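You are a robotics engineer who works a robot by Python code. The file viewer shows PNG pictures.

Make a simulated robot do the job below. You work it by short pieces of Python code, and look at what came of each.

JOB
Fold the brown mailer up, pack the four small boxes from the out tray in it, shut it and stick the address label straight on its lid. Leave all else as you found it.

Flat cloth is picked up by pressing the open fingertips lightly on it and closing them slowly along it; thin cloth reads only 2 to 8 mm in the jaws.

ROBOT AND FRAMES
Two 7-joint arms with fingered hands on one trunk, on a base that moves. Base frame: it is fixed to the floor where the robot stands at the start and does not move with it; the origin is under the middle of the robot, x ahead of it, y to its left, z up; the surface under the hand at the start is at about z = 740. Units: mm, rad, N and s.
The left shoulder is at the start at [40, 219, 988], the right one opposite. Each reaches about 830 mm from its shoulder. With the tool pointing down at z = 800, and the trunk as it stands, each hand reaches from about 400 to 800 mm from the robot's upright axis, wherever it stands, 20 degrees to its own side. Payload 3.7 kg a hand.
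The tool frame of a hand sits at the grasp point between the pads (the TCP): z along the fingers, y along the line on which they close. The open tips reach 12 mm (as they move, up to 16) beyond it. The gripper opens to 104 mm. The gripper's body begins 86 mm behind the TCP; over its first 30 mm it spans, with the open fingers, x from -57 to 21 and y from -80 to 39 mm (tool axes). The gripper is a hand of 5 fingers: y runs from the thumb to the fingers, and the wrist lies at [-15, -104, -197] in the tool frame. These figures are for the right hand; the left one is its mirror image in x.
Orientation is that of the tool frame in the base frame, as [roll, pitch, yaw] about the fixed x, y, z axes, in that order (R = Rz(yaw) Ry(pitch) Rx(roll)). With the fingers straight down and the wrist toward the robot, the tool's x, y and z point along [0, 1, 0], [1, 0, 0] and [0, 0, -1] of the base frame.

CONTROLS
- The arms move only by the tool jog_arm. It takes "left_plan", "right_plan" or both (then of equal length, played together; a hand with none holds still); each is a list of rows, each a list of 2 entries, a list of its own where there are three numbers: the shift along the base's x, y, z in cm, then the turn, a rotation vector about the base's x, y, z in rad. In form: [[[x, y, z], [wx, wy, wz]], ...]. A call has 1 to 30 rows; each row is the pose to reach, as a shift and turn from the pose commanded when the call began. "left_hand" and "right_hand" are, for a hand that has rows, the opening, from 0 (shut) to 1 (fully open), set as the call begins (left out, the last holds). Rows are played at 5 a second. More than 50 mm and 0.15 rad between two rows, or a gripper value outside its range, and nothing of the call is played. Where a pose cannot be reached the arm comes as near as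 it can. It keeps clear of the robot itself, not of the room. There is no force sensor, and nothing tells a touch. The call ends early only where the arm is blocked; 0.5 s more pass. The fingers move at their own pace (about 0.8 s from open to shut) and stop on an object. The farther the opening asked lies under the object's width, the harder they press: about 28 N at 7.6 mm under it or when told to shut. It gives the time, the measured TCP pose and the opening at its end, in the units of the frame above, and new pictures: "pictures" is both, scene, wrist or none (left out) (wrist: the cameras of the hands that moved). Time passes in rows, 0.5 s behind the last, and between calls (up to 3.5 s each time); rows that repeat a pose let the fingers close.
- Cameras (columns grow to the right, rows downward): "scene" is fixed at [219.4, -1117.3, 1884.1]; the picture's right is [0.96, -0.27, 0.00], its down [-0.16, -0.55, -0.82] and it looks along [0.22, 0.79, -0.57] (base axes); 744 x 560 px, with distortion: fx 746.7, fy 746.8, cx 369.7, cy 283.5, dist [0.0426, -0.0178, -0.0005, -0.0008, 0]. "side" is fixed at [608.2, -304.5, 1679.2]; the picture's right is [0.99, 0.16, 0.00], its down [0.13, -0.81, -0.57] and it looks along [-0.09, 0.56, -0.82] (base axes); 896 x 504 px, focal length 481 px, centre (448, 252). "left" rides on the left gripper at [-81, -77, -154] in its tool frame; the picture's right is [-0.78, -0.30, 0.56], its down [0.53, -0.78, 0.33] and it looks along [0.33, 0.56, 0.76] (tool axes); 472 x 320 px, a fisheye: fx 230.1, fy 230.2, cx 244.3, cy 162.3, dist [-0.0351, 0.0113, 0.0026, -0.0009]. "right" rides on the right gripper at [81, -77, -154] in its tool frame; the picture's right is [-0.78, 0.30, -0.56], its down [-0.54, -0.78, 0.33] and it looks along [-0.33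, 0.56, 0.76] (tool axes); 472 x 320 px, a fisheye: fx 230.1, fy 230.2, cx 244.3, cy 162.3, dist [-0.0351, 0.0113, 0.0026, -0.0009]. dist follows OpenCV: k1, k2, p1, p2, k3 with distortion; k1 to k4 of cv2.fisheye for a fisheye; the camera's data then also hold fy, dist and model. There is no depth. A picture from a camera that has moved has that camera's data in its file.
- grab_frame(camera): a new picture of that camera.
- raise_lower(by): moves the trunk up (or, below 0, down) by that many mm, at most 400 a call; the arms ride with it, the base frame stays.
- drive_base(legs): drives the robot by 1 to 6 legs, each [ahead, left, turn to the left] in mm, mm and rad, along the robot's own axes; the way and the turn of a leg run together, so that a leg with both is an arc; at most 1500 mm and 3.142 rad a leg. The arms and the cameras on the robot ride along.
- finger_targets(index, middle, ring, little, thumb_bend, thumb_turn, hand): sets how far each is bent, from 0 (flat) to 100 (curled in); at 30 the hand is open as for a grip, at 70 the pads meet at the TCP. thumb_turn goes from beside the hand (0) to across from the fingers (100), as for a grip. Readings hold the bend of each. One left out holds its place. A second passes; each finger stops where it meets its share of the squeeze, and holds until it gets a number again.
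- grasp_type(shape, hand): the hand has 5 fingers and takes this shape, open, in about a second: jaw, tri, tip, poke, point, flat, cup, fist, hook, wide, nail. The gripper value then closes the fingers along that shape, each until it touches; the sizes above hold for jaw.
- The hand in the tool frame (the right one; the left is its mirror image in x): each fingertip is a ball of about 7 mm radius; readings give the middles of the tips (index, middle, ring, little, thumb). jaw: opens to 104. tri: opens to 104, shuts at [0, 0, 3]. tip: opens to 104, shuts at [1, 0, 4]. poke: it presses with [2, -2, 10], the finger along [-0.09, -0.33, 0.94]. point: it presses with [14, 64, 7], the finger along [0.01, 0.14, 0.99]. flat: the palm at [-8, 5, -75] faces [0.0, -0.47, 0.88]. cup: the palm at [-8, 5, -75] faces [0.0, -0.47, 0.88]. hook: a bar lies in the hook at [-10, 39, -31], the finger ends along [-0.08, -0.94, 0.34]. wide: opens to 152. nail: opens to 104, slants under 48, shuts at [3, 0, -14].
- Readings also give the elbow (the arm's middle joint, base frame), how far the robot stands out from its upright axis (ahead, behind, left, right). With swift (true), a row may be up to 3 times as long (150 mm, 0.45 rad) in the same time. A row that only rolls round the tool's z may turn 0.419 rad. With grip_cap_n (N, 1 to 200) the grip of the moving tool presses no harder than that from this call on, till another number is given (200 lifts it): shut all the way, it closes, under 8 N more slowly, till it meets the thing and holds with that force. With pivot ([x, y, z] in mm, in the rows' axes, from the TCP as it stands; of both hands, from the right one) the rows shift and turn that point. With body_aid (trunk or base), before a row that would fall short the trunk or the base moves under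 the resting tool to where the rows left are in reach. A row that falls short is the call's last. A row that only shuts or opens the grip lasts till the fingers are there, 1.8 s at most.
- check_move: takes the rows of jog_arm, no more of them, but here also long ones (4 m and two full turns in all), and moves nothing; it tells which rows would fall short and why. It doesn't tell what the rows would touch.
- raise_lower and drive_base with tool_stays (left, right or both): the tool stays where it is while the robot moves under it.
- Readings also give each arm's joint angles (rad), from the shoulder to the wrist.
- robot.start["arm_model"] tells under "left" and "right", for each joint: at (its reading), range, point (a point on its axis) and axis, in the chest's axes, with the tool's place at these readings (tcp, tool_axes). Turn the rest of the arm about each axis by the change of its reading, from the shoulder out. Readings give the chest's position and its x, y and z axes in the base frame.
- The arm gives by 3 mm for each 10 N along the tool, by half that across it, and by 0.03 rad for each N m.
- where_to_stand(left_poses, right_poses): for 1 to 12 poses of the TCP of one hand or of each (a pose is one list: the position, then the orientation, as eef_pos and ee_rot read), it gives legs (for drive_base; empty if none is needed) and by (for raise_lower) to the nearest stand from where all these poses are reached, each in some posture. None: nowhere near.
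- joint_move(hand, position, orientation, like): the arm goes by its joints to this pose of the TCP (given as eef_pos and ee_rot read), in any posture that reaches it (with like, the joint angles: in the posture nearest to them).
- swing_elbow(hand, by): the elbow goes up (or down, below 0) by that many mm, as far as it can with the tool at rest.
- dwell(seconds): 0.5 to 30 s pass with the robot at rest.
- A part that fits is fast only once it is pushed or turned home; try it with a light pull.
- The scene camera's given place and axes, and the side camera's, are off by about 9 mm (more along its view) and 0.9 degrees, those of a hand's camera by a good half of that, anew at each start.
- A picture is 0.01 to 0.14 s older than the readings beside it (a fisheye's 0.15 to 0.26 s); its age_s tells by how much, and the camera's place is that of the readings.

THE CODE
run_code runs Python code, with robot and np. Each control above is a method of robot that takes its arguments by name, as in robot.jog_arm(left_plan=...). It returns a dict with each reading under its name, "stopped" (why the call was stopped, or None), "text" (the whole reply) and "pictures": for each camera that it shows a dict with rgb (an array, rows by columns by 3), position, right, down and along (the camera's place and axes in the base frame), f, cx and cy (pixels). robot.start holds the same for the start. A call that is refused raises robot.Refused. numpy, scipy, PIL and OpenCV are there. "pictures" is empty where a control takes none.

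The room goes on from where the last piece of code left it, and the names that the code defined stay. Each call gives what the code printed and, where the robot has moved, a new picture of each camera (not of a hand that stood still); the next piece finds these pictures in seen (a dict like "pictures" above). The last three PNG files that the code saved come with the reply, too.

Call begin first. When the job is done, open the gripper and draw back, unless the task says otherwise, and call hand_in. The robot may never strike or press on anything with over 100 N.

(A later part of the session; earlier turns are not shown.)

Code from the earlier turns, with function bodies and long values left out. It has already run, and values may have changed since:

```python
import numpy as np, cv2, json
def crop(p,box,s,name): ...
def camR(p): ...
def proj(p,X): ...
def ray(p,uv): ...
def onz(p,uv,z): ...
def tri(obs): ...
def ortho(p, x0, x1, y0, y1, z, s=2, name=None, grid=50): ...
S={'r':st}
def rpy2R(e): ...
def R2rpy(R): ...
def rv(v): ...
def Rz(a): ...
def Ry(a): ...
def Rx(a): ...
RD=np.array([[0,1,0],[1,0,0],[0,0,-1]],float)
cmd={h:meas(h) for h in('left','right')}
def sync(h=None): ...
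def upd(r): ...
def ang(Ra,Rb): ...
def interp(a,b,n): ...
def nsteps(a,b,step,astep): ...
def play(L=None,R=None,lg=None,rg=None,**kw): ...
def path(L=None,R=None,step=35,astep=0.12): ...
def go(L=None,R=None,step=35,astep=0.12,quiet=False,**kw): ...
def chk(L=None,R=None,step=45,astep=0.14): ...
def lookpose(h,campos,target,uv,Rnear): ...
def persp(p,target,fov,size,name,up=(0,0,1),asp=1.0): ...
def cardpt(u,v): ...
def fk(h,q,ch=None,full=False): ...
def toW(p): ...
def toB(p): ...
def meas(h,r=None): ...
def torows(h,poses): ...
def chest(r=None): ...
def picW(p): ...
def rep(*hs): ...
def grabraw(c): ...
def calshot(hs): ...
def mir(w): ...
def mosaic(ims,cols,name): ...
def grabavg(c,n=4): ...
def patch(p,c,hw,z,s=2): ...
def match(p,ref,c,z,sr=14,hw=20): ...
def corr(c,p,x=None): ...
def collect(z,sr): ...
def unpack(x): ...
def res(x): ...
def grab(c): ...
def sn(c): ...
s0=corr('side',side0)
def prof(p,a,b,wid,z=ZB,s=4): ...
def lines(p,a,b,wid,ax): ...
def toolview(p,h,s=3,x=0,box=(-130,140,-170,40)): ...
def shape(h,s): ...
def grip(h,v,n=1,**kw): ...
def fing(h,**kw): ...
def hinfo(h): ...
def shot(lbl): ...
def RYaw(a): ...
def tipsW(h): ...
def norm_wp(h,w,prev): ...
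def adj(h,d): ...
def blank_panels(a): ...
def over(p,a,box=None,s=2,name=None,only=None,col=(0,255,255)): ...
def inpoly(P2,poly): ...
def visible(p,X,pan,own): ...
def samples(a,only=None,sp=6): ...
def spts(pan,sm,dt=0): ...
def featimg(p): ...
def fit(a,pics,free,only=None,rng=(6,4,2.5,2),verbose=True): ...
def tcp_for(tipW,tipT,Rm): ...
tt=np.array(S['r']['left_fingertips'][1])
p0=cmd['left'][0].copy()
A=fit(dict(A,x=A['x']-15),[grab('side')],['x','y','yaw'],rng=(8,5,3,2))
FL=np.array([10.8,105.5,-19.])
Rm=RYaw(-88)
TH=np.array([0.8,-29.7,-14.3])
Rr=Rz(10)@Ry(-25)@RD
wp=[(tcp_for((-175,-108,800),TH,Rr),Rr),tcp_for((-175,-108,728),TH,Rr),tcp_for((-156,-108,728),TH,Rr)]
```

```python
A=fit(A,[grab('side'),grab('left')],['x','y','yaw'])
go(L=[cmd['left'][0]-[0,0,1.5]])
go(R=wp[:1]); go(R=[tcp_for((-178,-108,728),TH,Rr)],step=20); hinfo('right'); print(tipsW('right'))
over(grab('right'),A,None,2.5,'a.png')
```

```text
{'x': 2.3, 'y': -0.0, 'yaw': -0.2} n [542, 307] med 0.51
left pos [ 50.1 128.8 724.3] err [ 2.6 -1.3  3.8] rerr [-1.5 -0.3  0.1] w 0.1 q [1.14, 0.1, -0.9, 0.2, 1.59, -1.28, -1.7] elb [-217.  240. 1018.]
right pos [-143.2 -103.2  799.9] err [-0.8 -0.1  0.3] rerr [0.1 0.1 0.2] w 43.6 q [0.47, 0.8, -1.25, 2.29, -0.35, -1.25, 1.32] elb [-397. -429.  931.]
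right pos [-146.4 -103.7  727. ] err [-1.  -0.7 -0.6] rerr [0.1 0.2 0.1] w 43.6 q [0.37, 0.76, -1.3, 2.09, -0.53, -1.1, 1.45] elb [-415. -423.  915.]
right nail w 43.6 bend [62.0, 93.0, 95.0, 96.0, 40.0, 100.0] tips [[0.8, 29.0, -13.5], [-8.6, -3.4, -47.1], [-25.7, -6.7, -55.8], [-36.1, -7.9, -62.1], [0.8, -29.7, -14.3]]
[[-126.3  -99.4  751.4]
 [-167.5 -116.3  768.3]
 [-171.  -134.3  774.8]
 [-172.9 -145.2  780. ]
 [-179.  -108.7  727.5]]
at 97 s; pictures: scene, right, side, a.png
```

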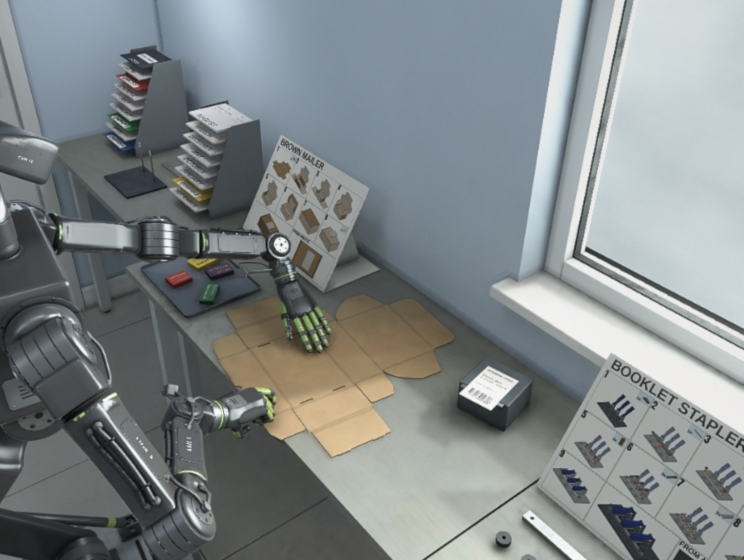

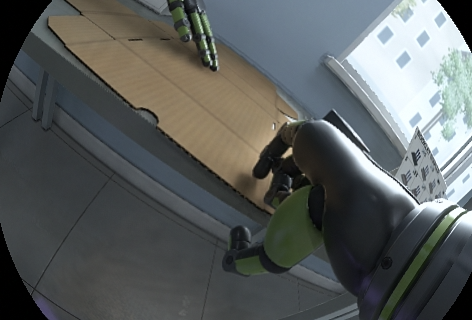

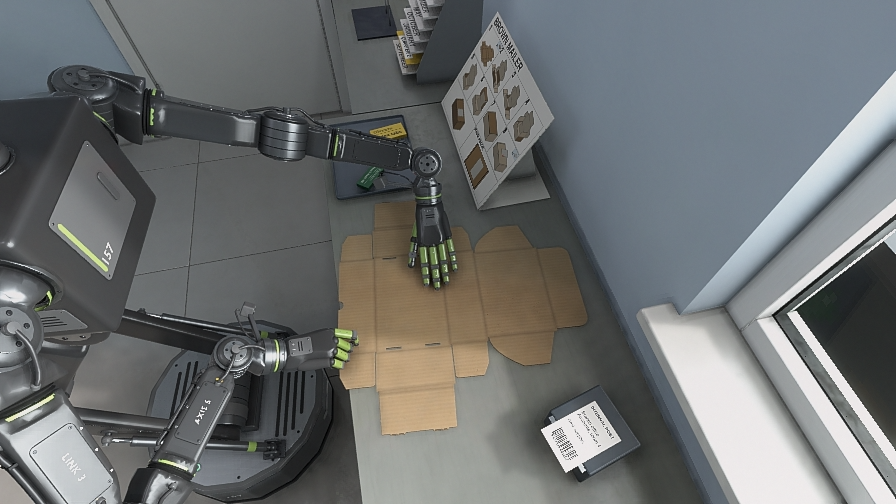

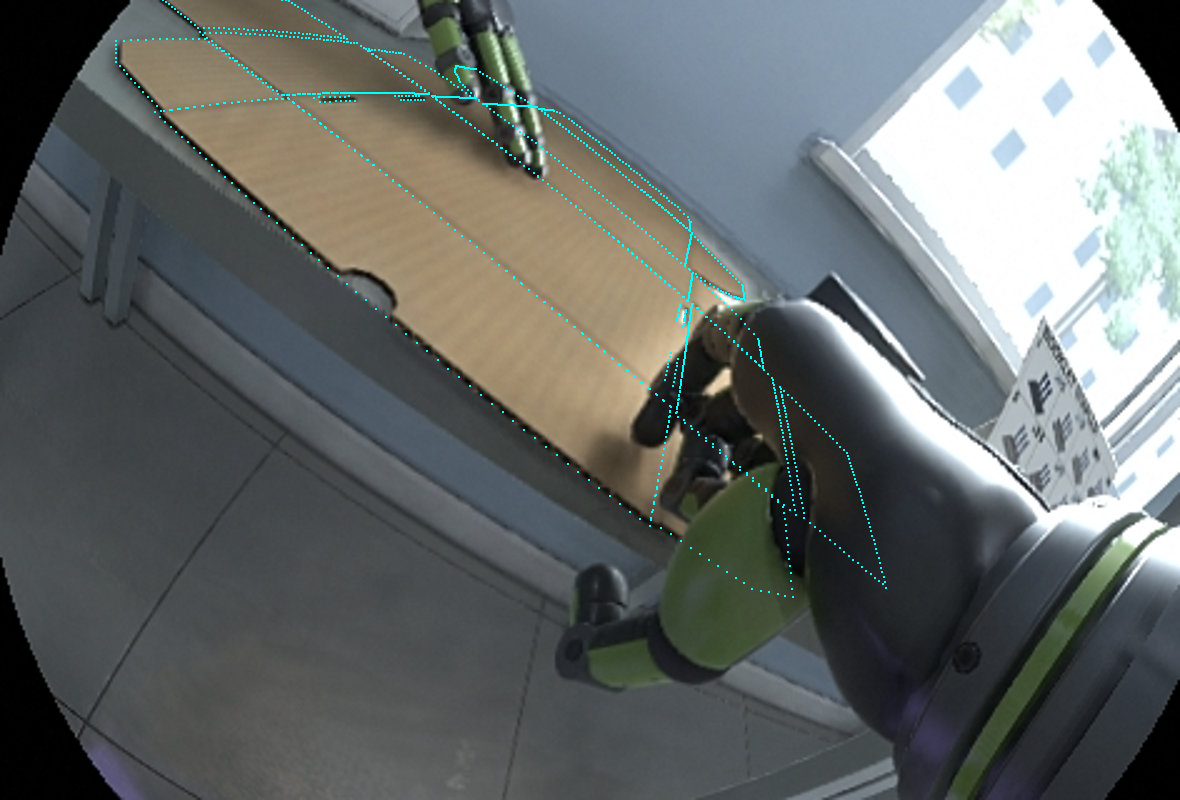

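```python
UZ=np.array([0,0,1.])
def bx(v,a=None):
    a=a or A; return Rz(a.get('yaw',0))@np.array(v,float)+np.array([a['x'],a['y'],741.])
def bd(v,a=None):
    a=a or A; return Rz(a.get('yaw',0))@np.array(v,float)
def arc(h,u,th,r,off):
    t=np.radians(th); u=np.array(u,float); h=np.array(h,float)
    return h+r*(u*np.cos(t)+UZ*np.sin(t))-off*(-u*np.sin(t)+UZ*np.cos(t))
def Fpt(th,r=66,y=-104,off=8): return bx(arc((-76.7,y,0),(-1,0,0),th,r,off))
T=lambda X: tcp_for(X,TH,Rr)
go(R=[T((-150,-105,728)),T((-150,-105,742)),T((-148,-105,749))]+[T(Fpt(t)) for t in(22,30,40,50,60)],step=8)
hinfo('right')
A=fit(dict(A,F=60),[grab('side'),grab('left'),grab('right')],['x','y','yaw','F'])
i1=over(grab('side'),A,(280,170,620,460),2.5); 
go(R=[T(Fpt(t)) for t in(50,40,30,20)],step=8)
ps=[grab('side'),grab('left'),grab('right')]
def scan(a,pics,key,vals,only):
    FI=[featimg(p) for p in pics]; sc=[]
    for v in vals:
        b=dict(a); b.update({k:v for k in([key] if isinstance(key,str) else key)}); sm=samples(b,only); own=np.array([s[0] for s in sm]); pan=blank_panels(b); X=spts(pan,sm); X2=spts(pan,sm,0.01); tot=0
        for p,F_ in zip(pics,FI):
            uv=proj(p,X); tg=proj(p,X2)-uv; tg/=np.linalg.norm(tg,axis=1)[:,None]+1e-9; nr=np.c_[-tg[:,1],tg[:,0]]
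            H,Wd=F_.shape[:2]; ok=visible(p,X,pan,own)&(uv[:,0]>4)&(uv[:,0]<Wd-4)&(uv[:,1]>4)&(uv[:,1]<H-4)
            Q=(uv[:,None]+nr[:,None]*np.array([-1.5,1.5])[None,:,None]).astype(np.float32); I=cv2.remap(F_,Q[...,0],Q[...,1],cv2.INTER_LINEAR)
            tot+=(np.minimum(np.linalg.norm(I[:,0]-I[:,1],axis=1),0.25)*ok*(I[...,1].max(1)>0.35)).sum()
        sc.append(tot)
    sc=np.array(sc); o=np.argsort(-sc)[:4]; print(key,'scan',[(float(vals[i]),round(float(sc[i]),1)) for i in o]); return float(vals[o[0]])
A['F']=scan(A,ps,'F',np.arange(0,90,1.5),['F','FEL','FER'])
A=fit(A,ps,['x','y','yaw','F'])
mosaic([i1,over(ps[0],A,(280,170,620,460),2.5)],2,'a.png'); over(ps[2],A,None,2.5,'b.png')
```

```text
right pos [-85.1 -99.7 793. ] err [-3.1 -0.9 -0.7] rerr [0.1 0.2 0.1] w 44.3 q [0.58, 0.74, -1.23, 2.11, -0.23, -1.14, 1.3] elb [-364. -418.  935.]
right nail w 44.3 bend [62.0, 93.0, 95.0, 96.0, 41.0, 100.0] tips [[0.8, 29.0, -13.5], [-8.6, -3.4, -47.1], [-25.7, -6.7, -55.8], [-36.1, -7.9, -62.1], [0.8, -29.2, -15.0]]
{'x': 8.7, 'y': -2.0, 'yaw': 1.9, 'F': 54.2} n [425, 212, 257] med 0.51
right pos [ -98.1 -105.2  755.4] err [-1.6  0.6 -0.2] rerr [0.1 0.2 0.1] w 44.0 q [0.49, 0.74, -1.25, 2.05, -0.36, -1.07, 1.37] elb [-388. -417.  924.]
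F scan [(18.0, 38.0), (16.5, 35.7), (19.5, 33.0), (15.0, 31.1)]
{'x': 5.9, 'y': -1.6, 'yaw': 2.5, 'F': 19.6} n [529, 228, 273] med 0.67
at 103 s; pictures: scene, right, left, side, a.png, b.png
```

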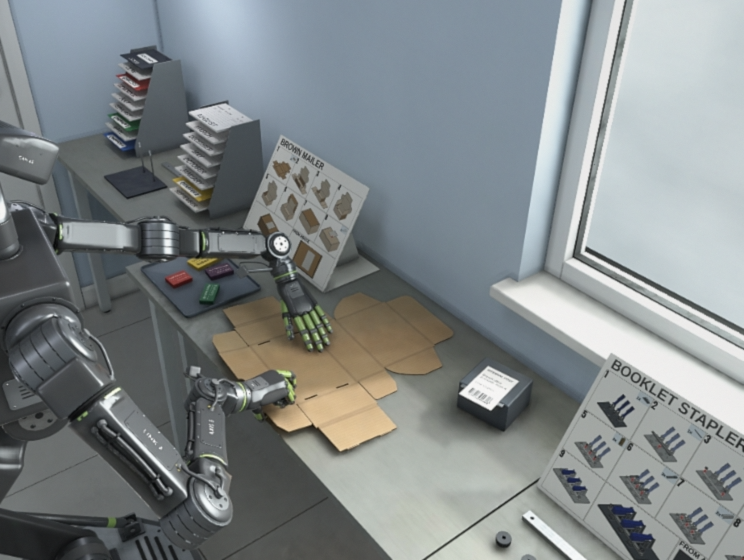

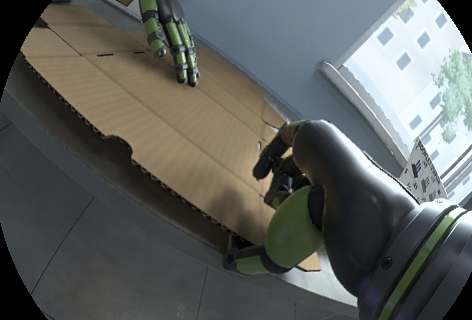

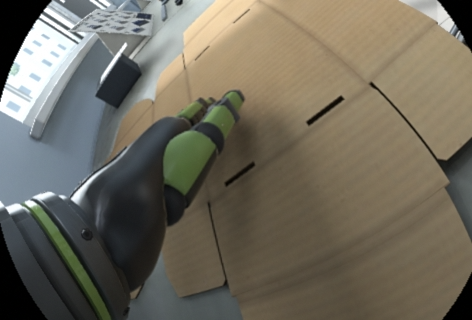

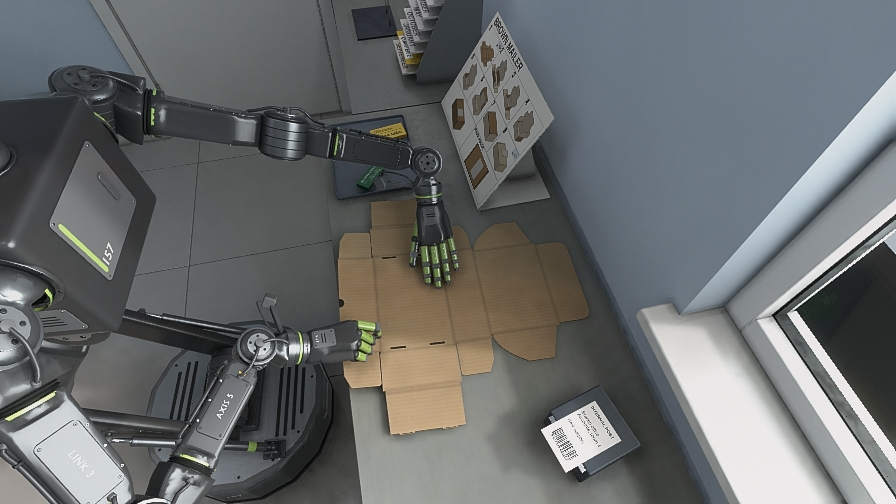

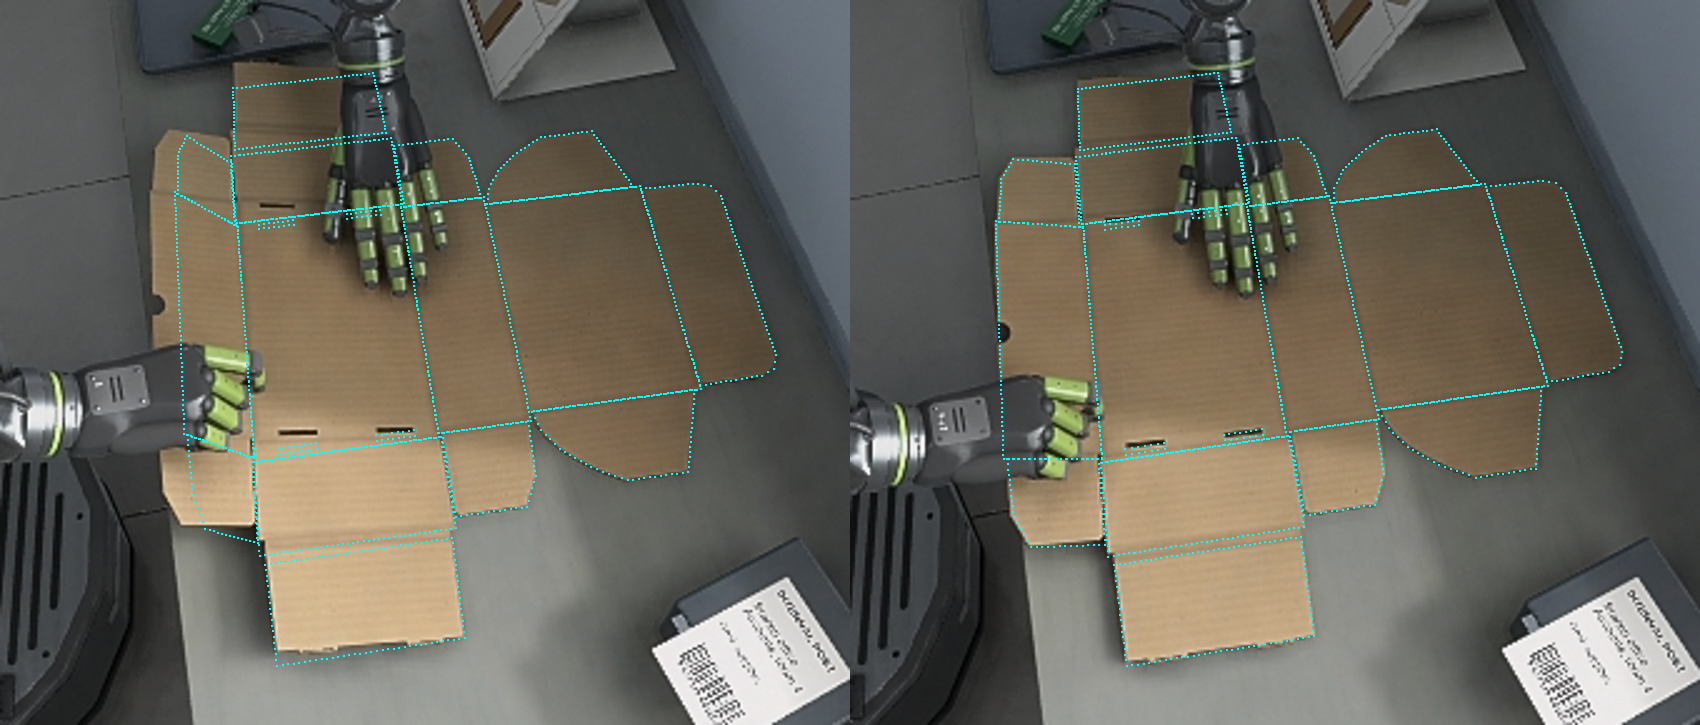

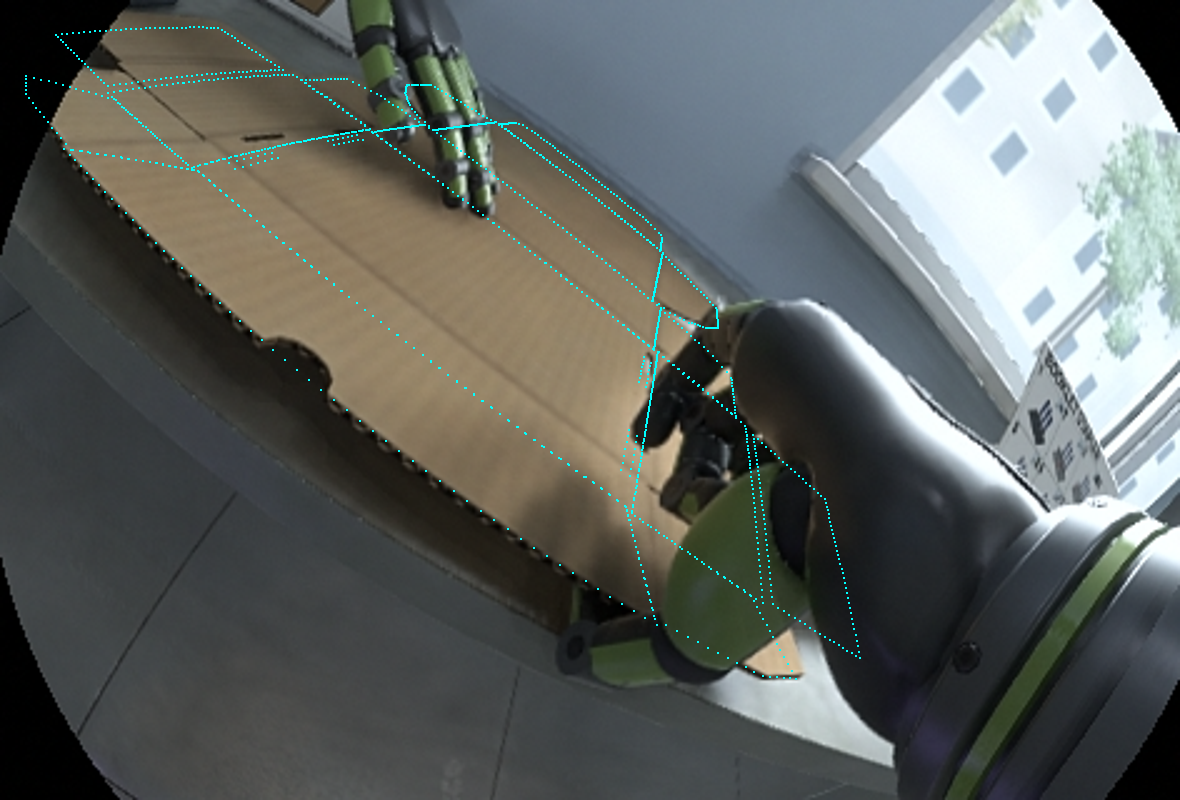

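```python
A['F']=15
go(R=[T((-141,-106,750))],step=8)
go(L=[cmd['left'][0]+[-10,0,60]],step=15)
shape('left','point'); upd(robot.dwell(seconds=1)); hinfo('left')
PT=np.array(S['r']['left_fingertips'][0])
RL=RYaw(-85)
go(L=[(tcp_for((-5,35,790),PT,RL),RL)],quiet=True)
for z in(765,757,752,749,746,744):
    go(L=[tcp_for((-5,35,z),PT,RL)],quiet=True,step=10); print(z,meas('left')[0]-cmd['left'][0],S['r']['left_fingertips'][0],tipsW('left')[0])
ps=[grab('side'),grab('left'),grab('right')]
A=fit(A,ps,['x','y','yaw','F'])
over(ps[0],A,(280,170,620,460),3,'a.png'); over(ps[2],A,None,2.5,'b.png')
```

```text
right pos [-109.2 -100.3  750.2] err [-0.8  0.8  0.6] rerr [0.1 0.2 0.1] w 44.3 q [0.46, 0.74, -1.25, 2.06, -0.39, -1.08, 1.38] elb [-391. -415.  924.]
left pos [ 36.3 130.8 781.6] err [-1.3  0.7  1.1] rerr [-0.   0.2  0.2] w 95.9 q [1.09, 0.34, -1.0, 0.78, 1.61, -1.31, -1.32] elb [-236.  310. 1004.]
left point w 0.0 bend [29.0, 100.0, 100.0, 100.0, 99.0, 87.0] tips [[-14.4, 62.7, 0.8], [10.4, -8.0, -57.6], [25.2, -10.2, -63.0], [37.4, -10.0, -66.7], [-17.7, 30.9, -27.1]]
765 [-0.8  0.5 -0.8] [-14.4, 62.7, 0.8] [ -5.9  35.5 764.3]
757 [-0.7  0.4 -1.5] [-14.4, 62.7, 0.8] [ -5.8  35.5 755.6]
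752 [ 0.2 -0.2  1.4] [-14.4, 62.7, 0.8] [ -5.   34.8 753.6]
749 [-0.9  0.1  1.8] [-14.4, 62.7, 0.8] [ -6.1  35.1 751.2]
746 [ 0.1 -0.1  4. ] [-13.8, 63.2, 0.2] [ -4.4  34.5 751.4]
744 [-1.1  0.4  3.3] [-14.1, 63.2, 0.5] [ -6.   35.  748.6]
{'x': 2.8, 'y': 2.7, 'yaw': 3.1, 'F': 13.1} n [585, 325, 342] med 0.51
at 113 s; pictures: scene, right, left, side, a.png, b.png
```

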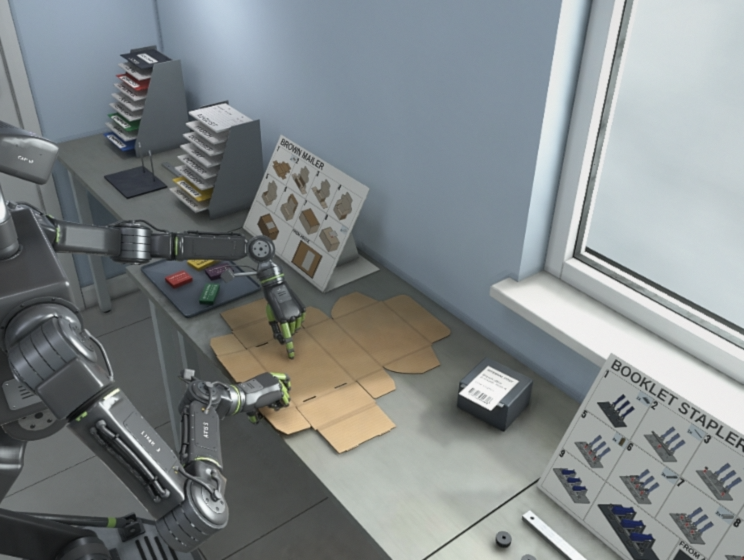

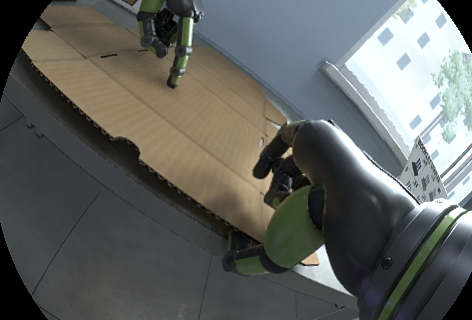

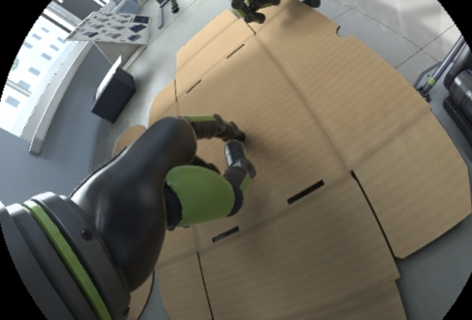

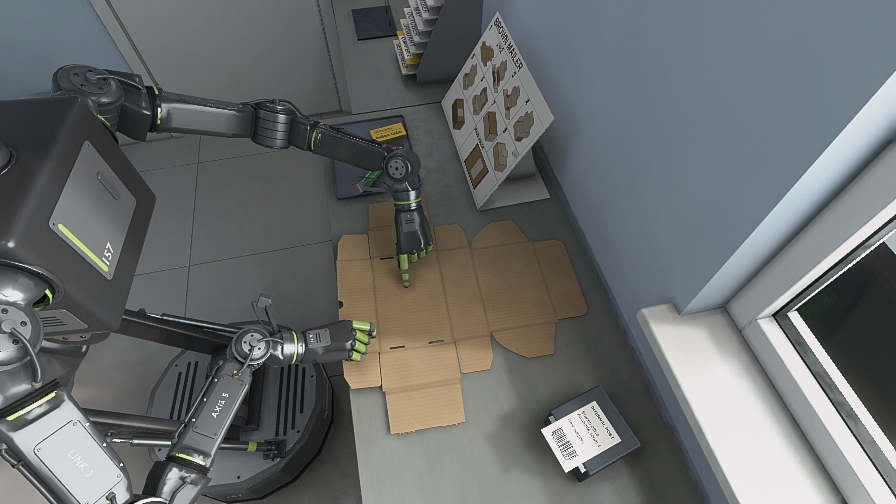

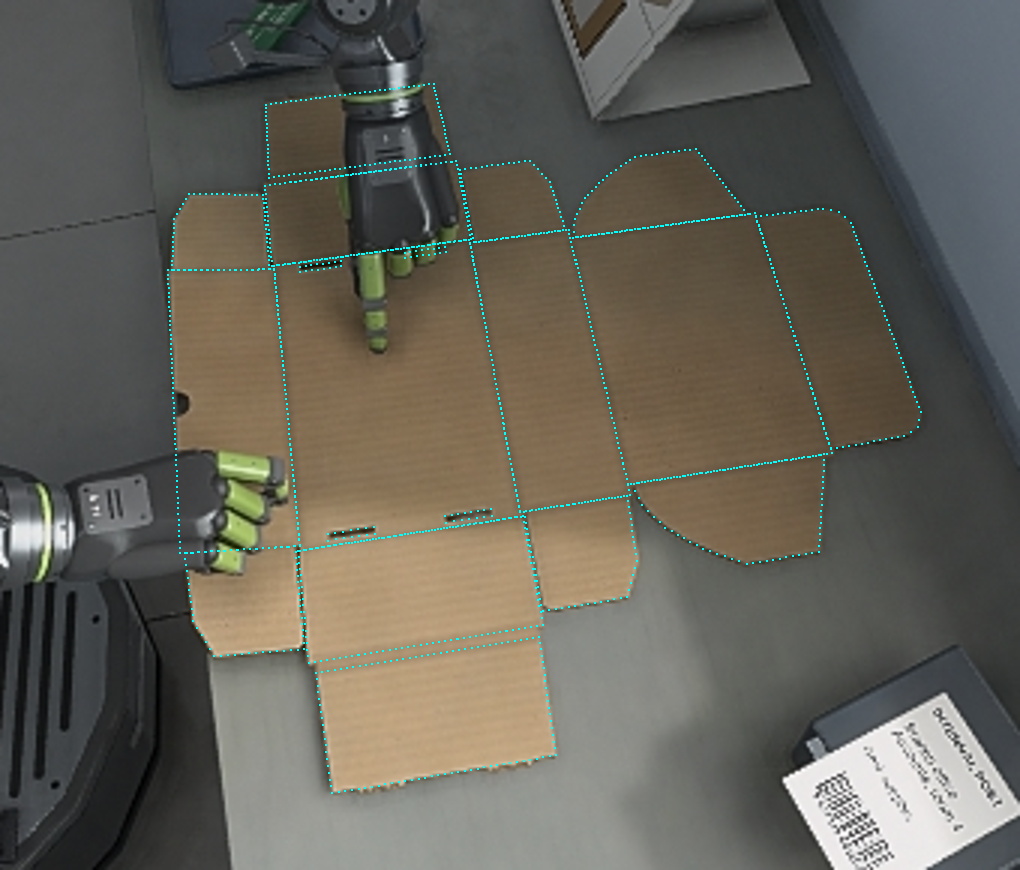

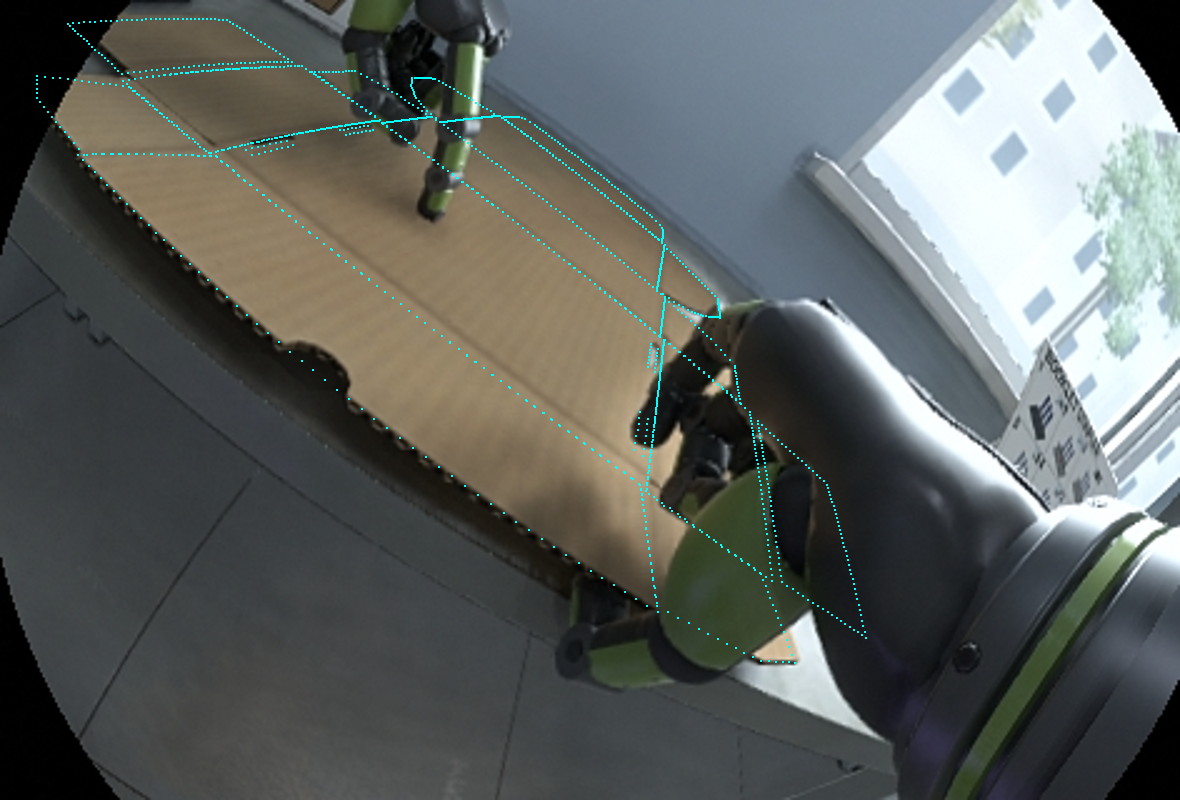

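```python
rep()
go(L=[tcp_for((-5,35,742),PT,RL)],quiet=True)
go(R=[T(Fpt(13,r=68,y=-40))],step=10)
go(R=[T(Fpt(t,y=-40)) for t in(22,30,40,50,60)],step=8); rep('left')
ps=[grab('side'),grab('left'),grab('right')]
A=fit(dict(A,F=58),ps,['x','y','yaw','F'])
over(ps[0],A,(280,170,620,460),3,'a.png'); over(ps[2],A,None,2.5,'b.png')
```

```text
left pos [  2.8  99.2 748.1] err [-1.1  0.4  3.3] rerr [-0.8  0.4 -0.2] w 0.0 q [0.97, 0.38, -1.01, 0.99, 1.55, -1.19, -1.16] elb [-258.  321.  978.]
right pos [-109.1 -100.2  749.8] err [-0.7  0.9  0.2] rerr [0.1 0.1 0.1] w 43.8 q [0.46, 0.74, -1.25, 2.06, -0.4, -1.08, 1.38] elb [-391. -415.  924.]
right pos [-108.8  -40.9  748.9] err [-1.9 -0.7  0.8] rerr [0.1 0.1 0.1] w 44.0 q [0.48, 0.54, -1.29, 1.98, -0.42, -1.18, 1.33] elb [-373. -366.  895.]
right pos [-81.6 -39.1 791.2] err [-2.8 -0.4 -2.5] rerr [-0.1 -0.   0.3] w 44.1 q [0.58, 0.54, -1.24, 2.03, -0.28, -1.23, 1.24] elb [-348. -364.  911.]
left pos [  4.9  96.7 749.6] err [ 1.  -2.   6.8] rerr [-1.3 -0.2  0.3] w 96.0 q [0.96, 0.39, -1.0, 1.0, 1.55, -1.18, -1.16] elb [-260.  323.  978.]
{'x': 6.5, 'y': 1.9, 'yaw': 3.0, 'F': 55.1} n [565, 240, 344] med 0.51
at 118 s; pictures: scene, right, left, side, a.png, b.png
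```

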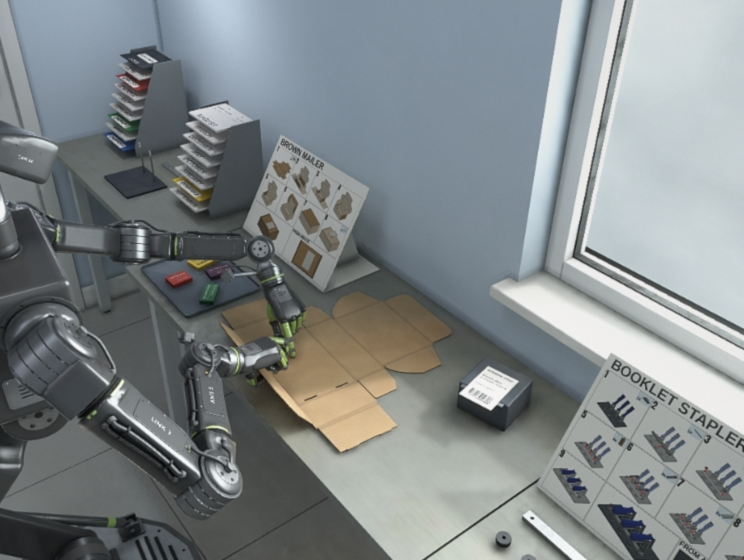

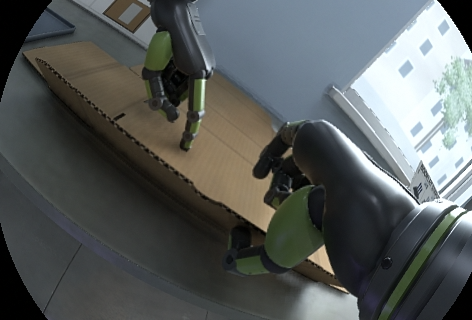

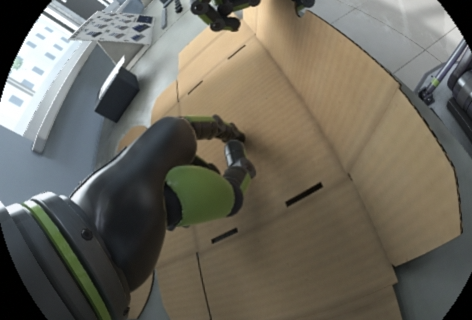

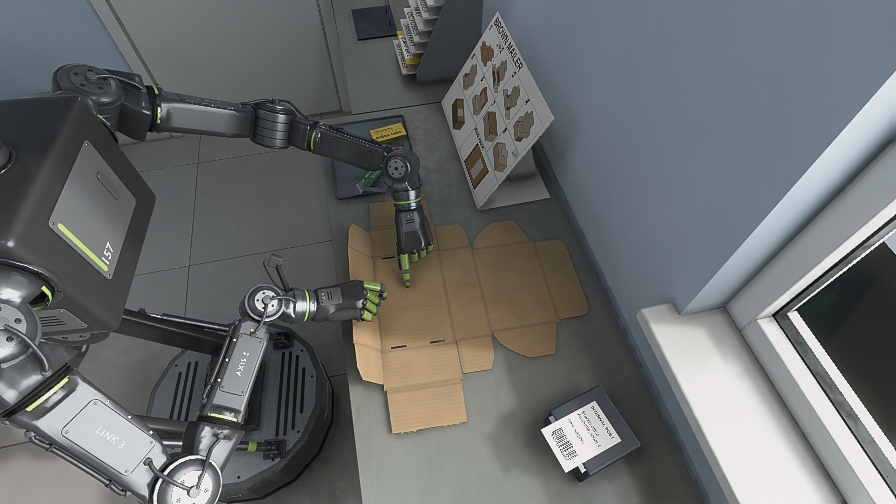

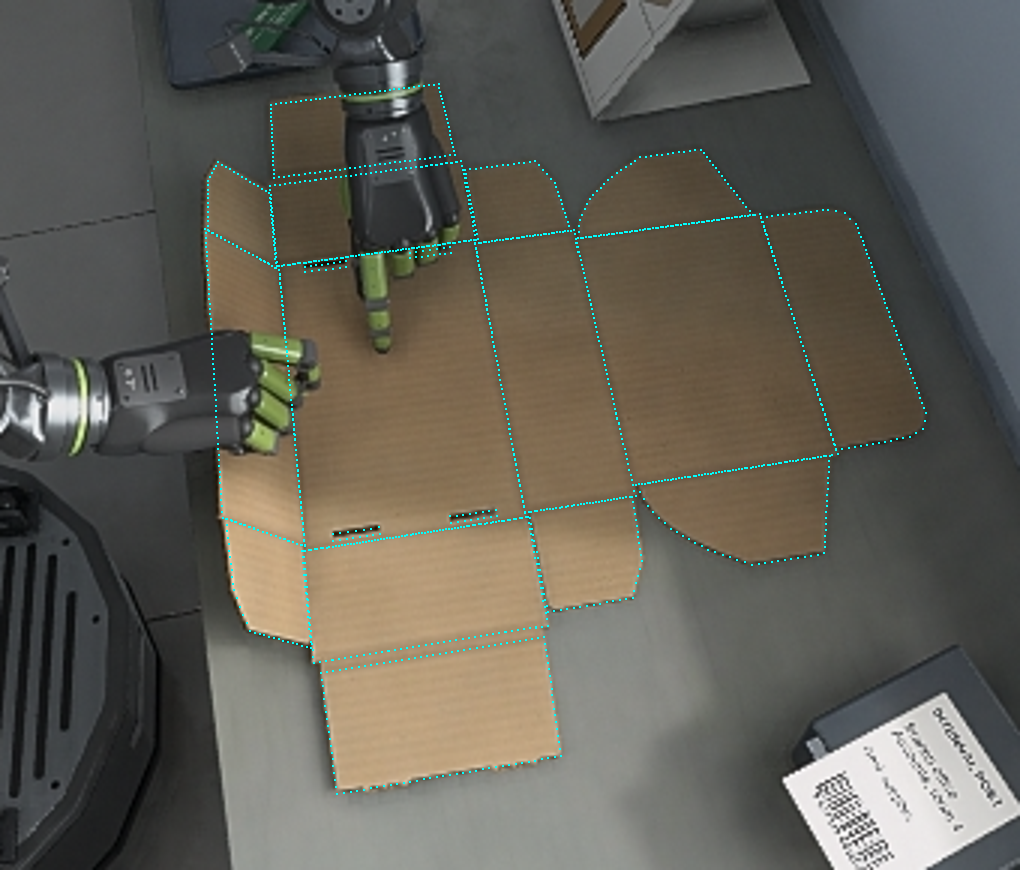

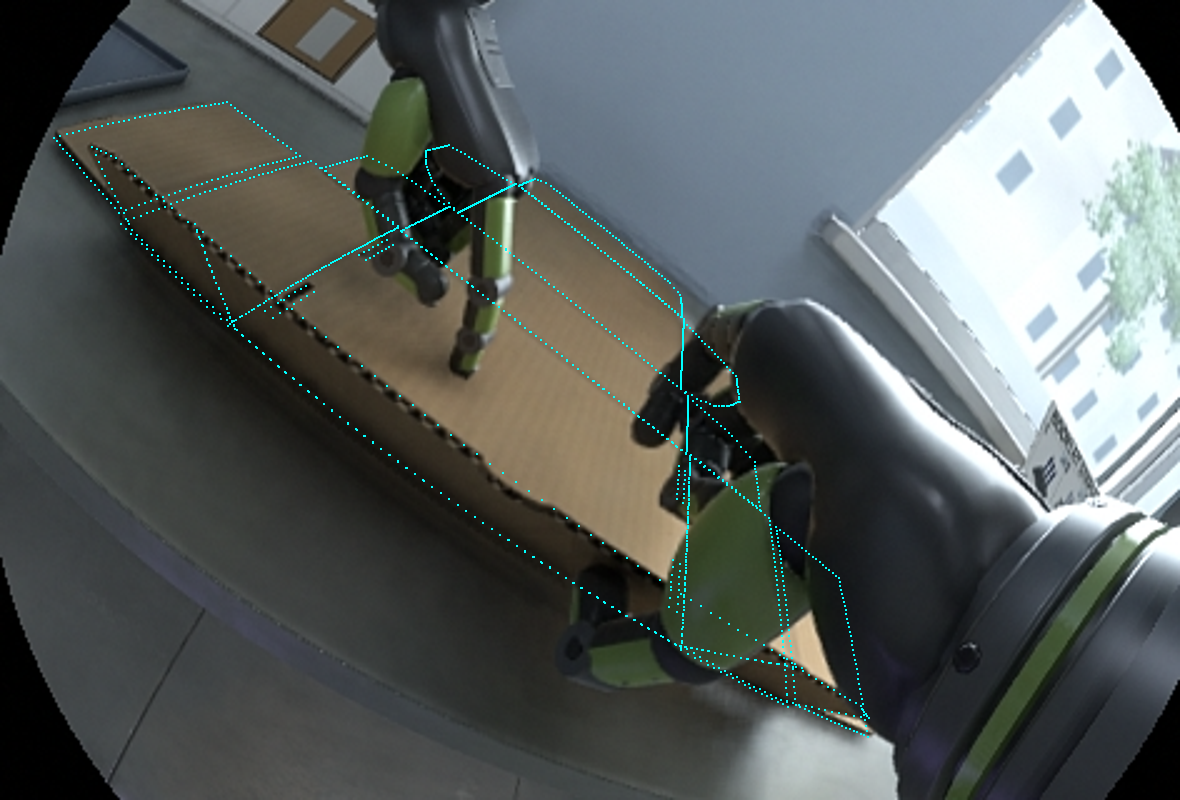

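```python
FO=['F','FEL','FER']
def look3(cs=('side','left','right')): return [grab(c) for c in cs]
def measF(lo,hi):
    global A,ps
    ps=look3(); A['F']=scan(A,ps,'F',np.arange(lo,hi,1.5),FO); A=fit(A,ps,['x','y','yaw','F'])
go(R=[T(Fpt(t,y=-40)) for t in(50,40,30,18)],step=8); measF(5,60)
go(R=[T(Fpt(t,y=-40)) for t in(30,40,50,60,70,80,93)],step=8); rep('left'); measF(70,100)
go(R=[T(Fpt(t,y=-40)) for t in(80,70,60,50,40)],step=8); measF(30,90)
over(ps[0],A,(280,170,620,460),3,'a.png'); over(ps[2],A,None,2.5,'b.png')
```

```text
right pos [-100.7  -40.3  753.2] err [-0.2  0.3 -0.2] rerr [ 0.1 -0.   0.3] w 44.6 q [0.5, 0.54, -1.28, 1.98, -0.4, -1.18, 1.32] elb [-366. -366.  896.]
F scan [(23.0, 52.1), (24.5, 50.5), (20.0, 47.1), (21.5, 46.9)]
{'x': 5.4, 'y': 2.1, 'yaw': 3.0, 'F': 25.6} n [637, 286, 347] med 0.52
right pos [-42.4 -36.6 806.8] err [-1.3  0.6 -0.1] rerr [0.1 0.2 0.2] w 44.6 q [0.66, 0.5, -1.2, 1.94, -0.18, -1.19, 1.2] elb [-326. -354.  919.]
left pos [  5.5  97.6 746.2] err [ 1.6 -1.1  3.4] rerr [-0.8 -0.2  0.5] w 96.0 q [0.96, 0.39, -1.01, 1.0, 1.54, -1.17, -1.15] elb [-256.  326.  977.]
F scan [(95.5, 51.1), (97.0, 50.5), (92.5, 48.2), (94.0, 48.0)]
{'x': 14.9, 'y': 3.9, 'yaw': 6.1, 'F': 89.0} n [440, 311, 237] med 0.65
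right pos [-81.5 -43.9 778.8] err [-1.6  1.1  1.9] rerr [0.  0.1 0.1] w 44.7 q [0.56, 0.55, -1.24, 2.0, -0.3, -1.2, 1.26] elb [-353. -370.  906.]
F scan [(48.0, 53.9), (49.5, 53.4), (51.0, 50.8), (46.5, 48.9)]
{'x': 16.0, 'y': 2.2, 'yaw': 6.9, 'F': 48.6} n [611, 267, 349] med 0.5
at 125 s; pictures: scene, right, side, a.png, b.png
```

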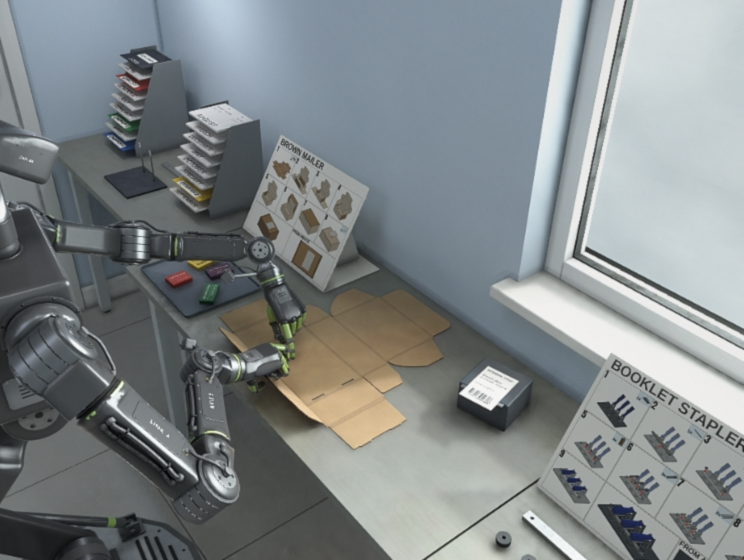

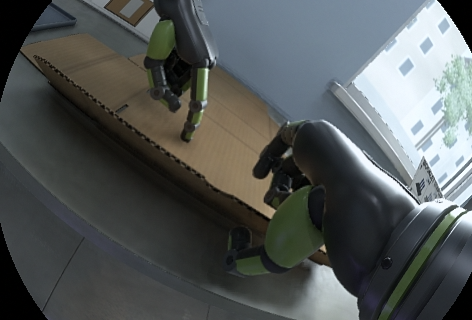

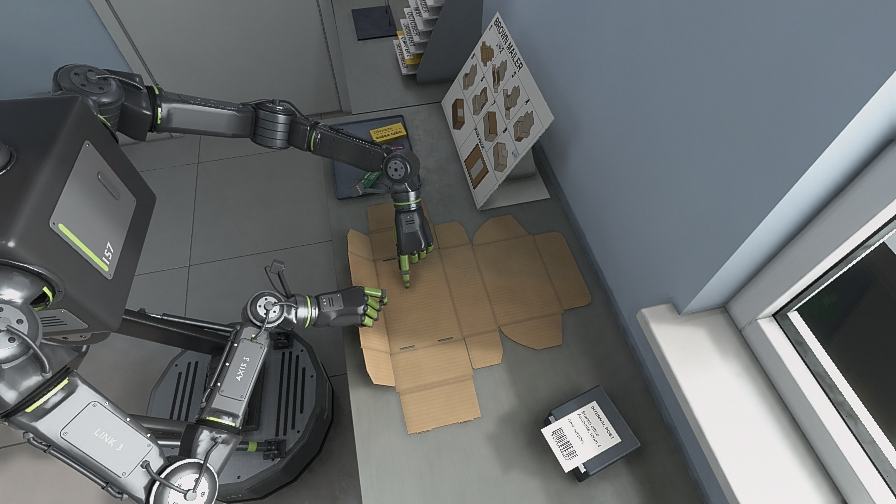

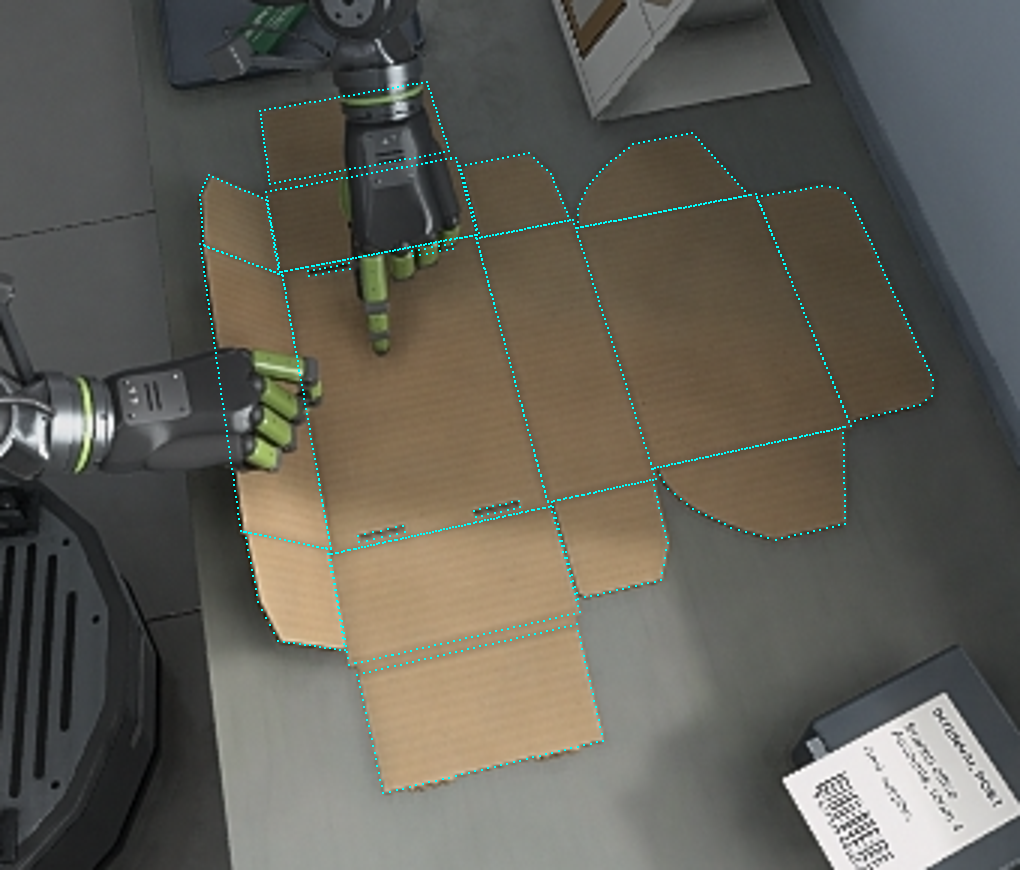

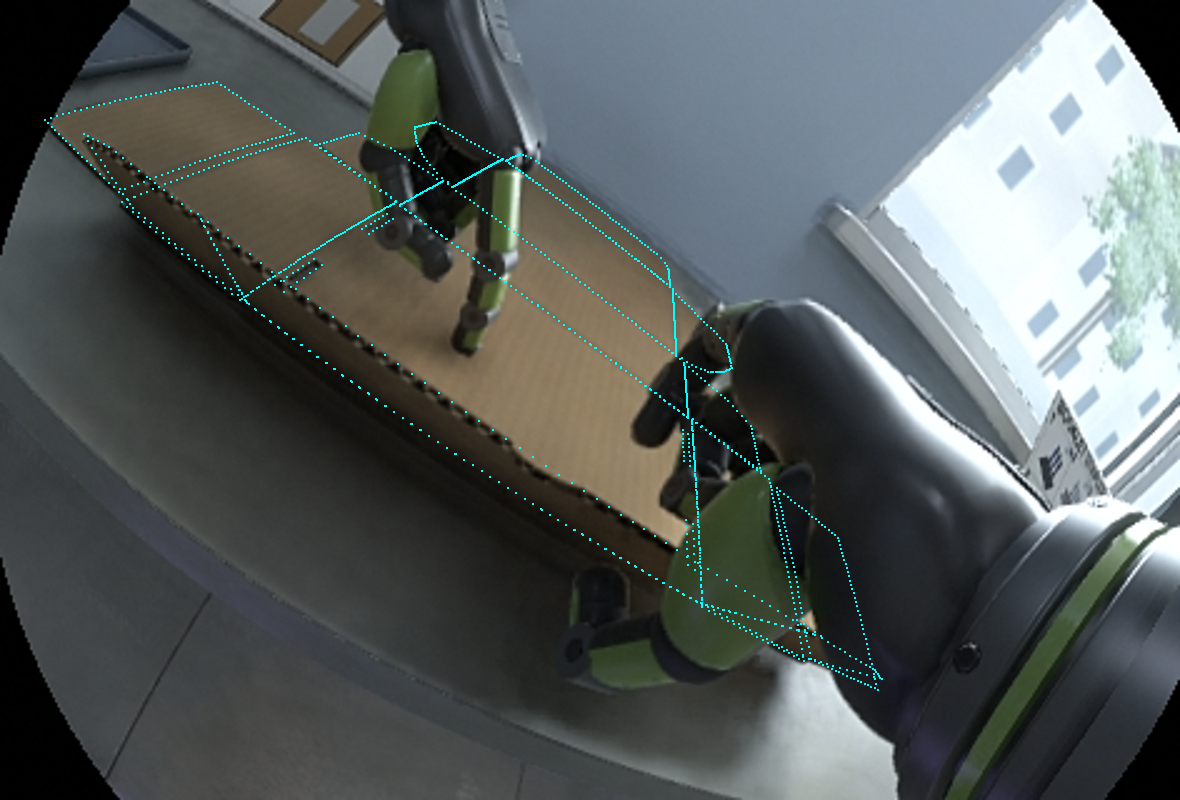

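```python
go(R=[cmd['right'][0]+[-25,0,-3],cmd['right'][0]+[-45,0,12],cmd['right'][0]+[-50,0,70]],quiet=True,step=15)
go(L=[cmd['left'][0]+[0,0,25]],quiet=True)
shape('right','point'); upd(robot.dwell(seconds=0.7)); hinfo('right')
PTR=np.array(S['r']['right_fingertips'][0])
A=fit(A,look3(),['x','y','yaw','F'])
RL=RYaw(-80)
def Lpt(X,Rm=None): Rm=RL if Rm is None else Rm; return (tcp_for(X,PT,Rm),Rm)
def Rpt(X,Rm): return (tcp_for(X,PTR,Rm),Rm)
go(L=[Lpt(bx((20,24,25)))],quiet=True); go(L=[Lpt(bx((20,24,0.5)))],step=8)
def Rp(pitch,yaw=0): return Rz(A['yaw']+yaw)@Ry(pitch)@RD
def pit(t): return float(np.interp(t,[45,90,140],[-32,-20,-5]))
def Fw(t,off=8): return Rpt(Fpt(t,r=68,y=20,off=off),Rp(pit(t)))
go(R=[Rpt(Fpt(45,r=68,y=20,off=35)+[-20,0,45],Rp(-32)),Fw(45,22)],step=20)
go(R=[Fw(t) for t in(48,58,68,78,88,98,108,118)],step=8); rep('left'); measF(95,125)
over(ps[0],A,(280,170,620,460),3,'a.png'); over(ps[2],A,None,2.5,'b.png')
```

```text
right point w 96.0 bend [29.0, 100.0, 100.0, 100.0, 99.0, 87.0] tips [[13.8, 63.0, 1.3], [-10.7, -7.0, -57.5], [-24.6, -9.4, -63.1], [-37.3, -9.7, -68.4], [17.8, 30.9, -27.1]]
{'x': 15.4, 'y': 2.0, 'yaw': 7.0, 'F': 44.5} n [613, 274, 465] med 0.5
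left pos [ 36.   92.5 747.1] err [0.4 0.1 4.8] rerr [-0.8 -0.1  0.2] w 0.0 q [1.01, 0.29, -0.98, 0.8, 1.52, -1.15, -1.18] elb [-242.  294.  988.]
right pos [-178.   -15.6  742.3] err [ 0.3 -0.1  1.1] rerr [-0.1 -0.   0.2] w 96.0 q [0.35, 0.47, -1.45, 2.02, -0.8, -1.36, 1.47] elb [-407. -344.  870.]
right pos [-101.4   -4.3  795.3] err [-3.1  1.4  1.9] rerr [ 0.  -0.2  0.4] w 96.0 q [0.63, 0.36, -1.17, 1.99, -0.04, -1.49, 1.12] elb [-321. -313.  903.]
left pos [ 37.8  91.7 747.8] err [ 2.1 -0.7  5.5] rerr [-1.2 -0.2  0.5] w 96.1 q [1.01, 0.28, -0.98, 0.8, 1.52, -1.14, -1.17] elb [-242.  294.  988.]
F scan [(116.0, 58.8), (117.5, 51.6), (114.5, 51.4), (119.0, 46.9)]
{'x': 18.3, 'y': 2.8, 'yaw': 6.9, 'F': 113.2} n [568, 350, 313] med 0.5
at 138 s; pictures: scene, right, left, side, a.png, b.png
```

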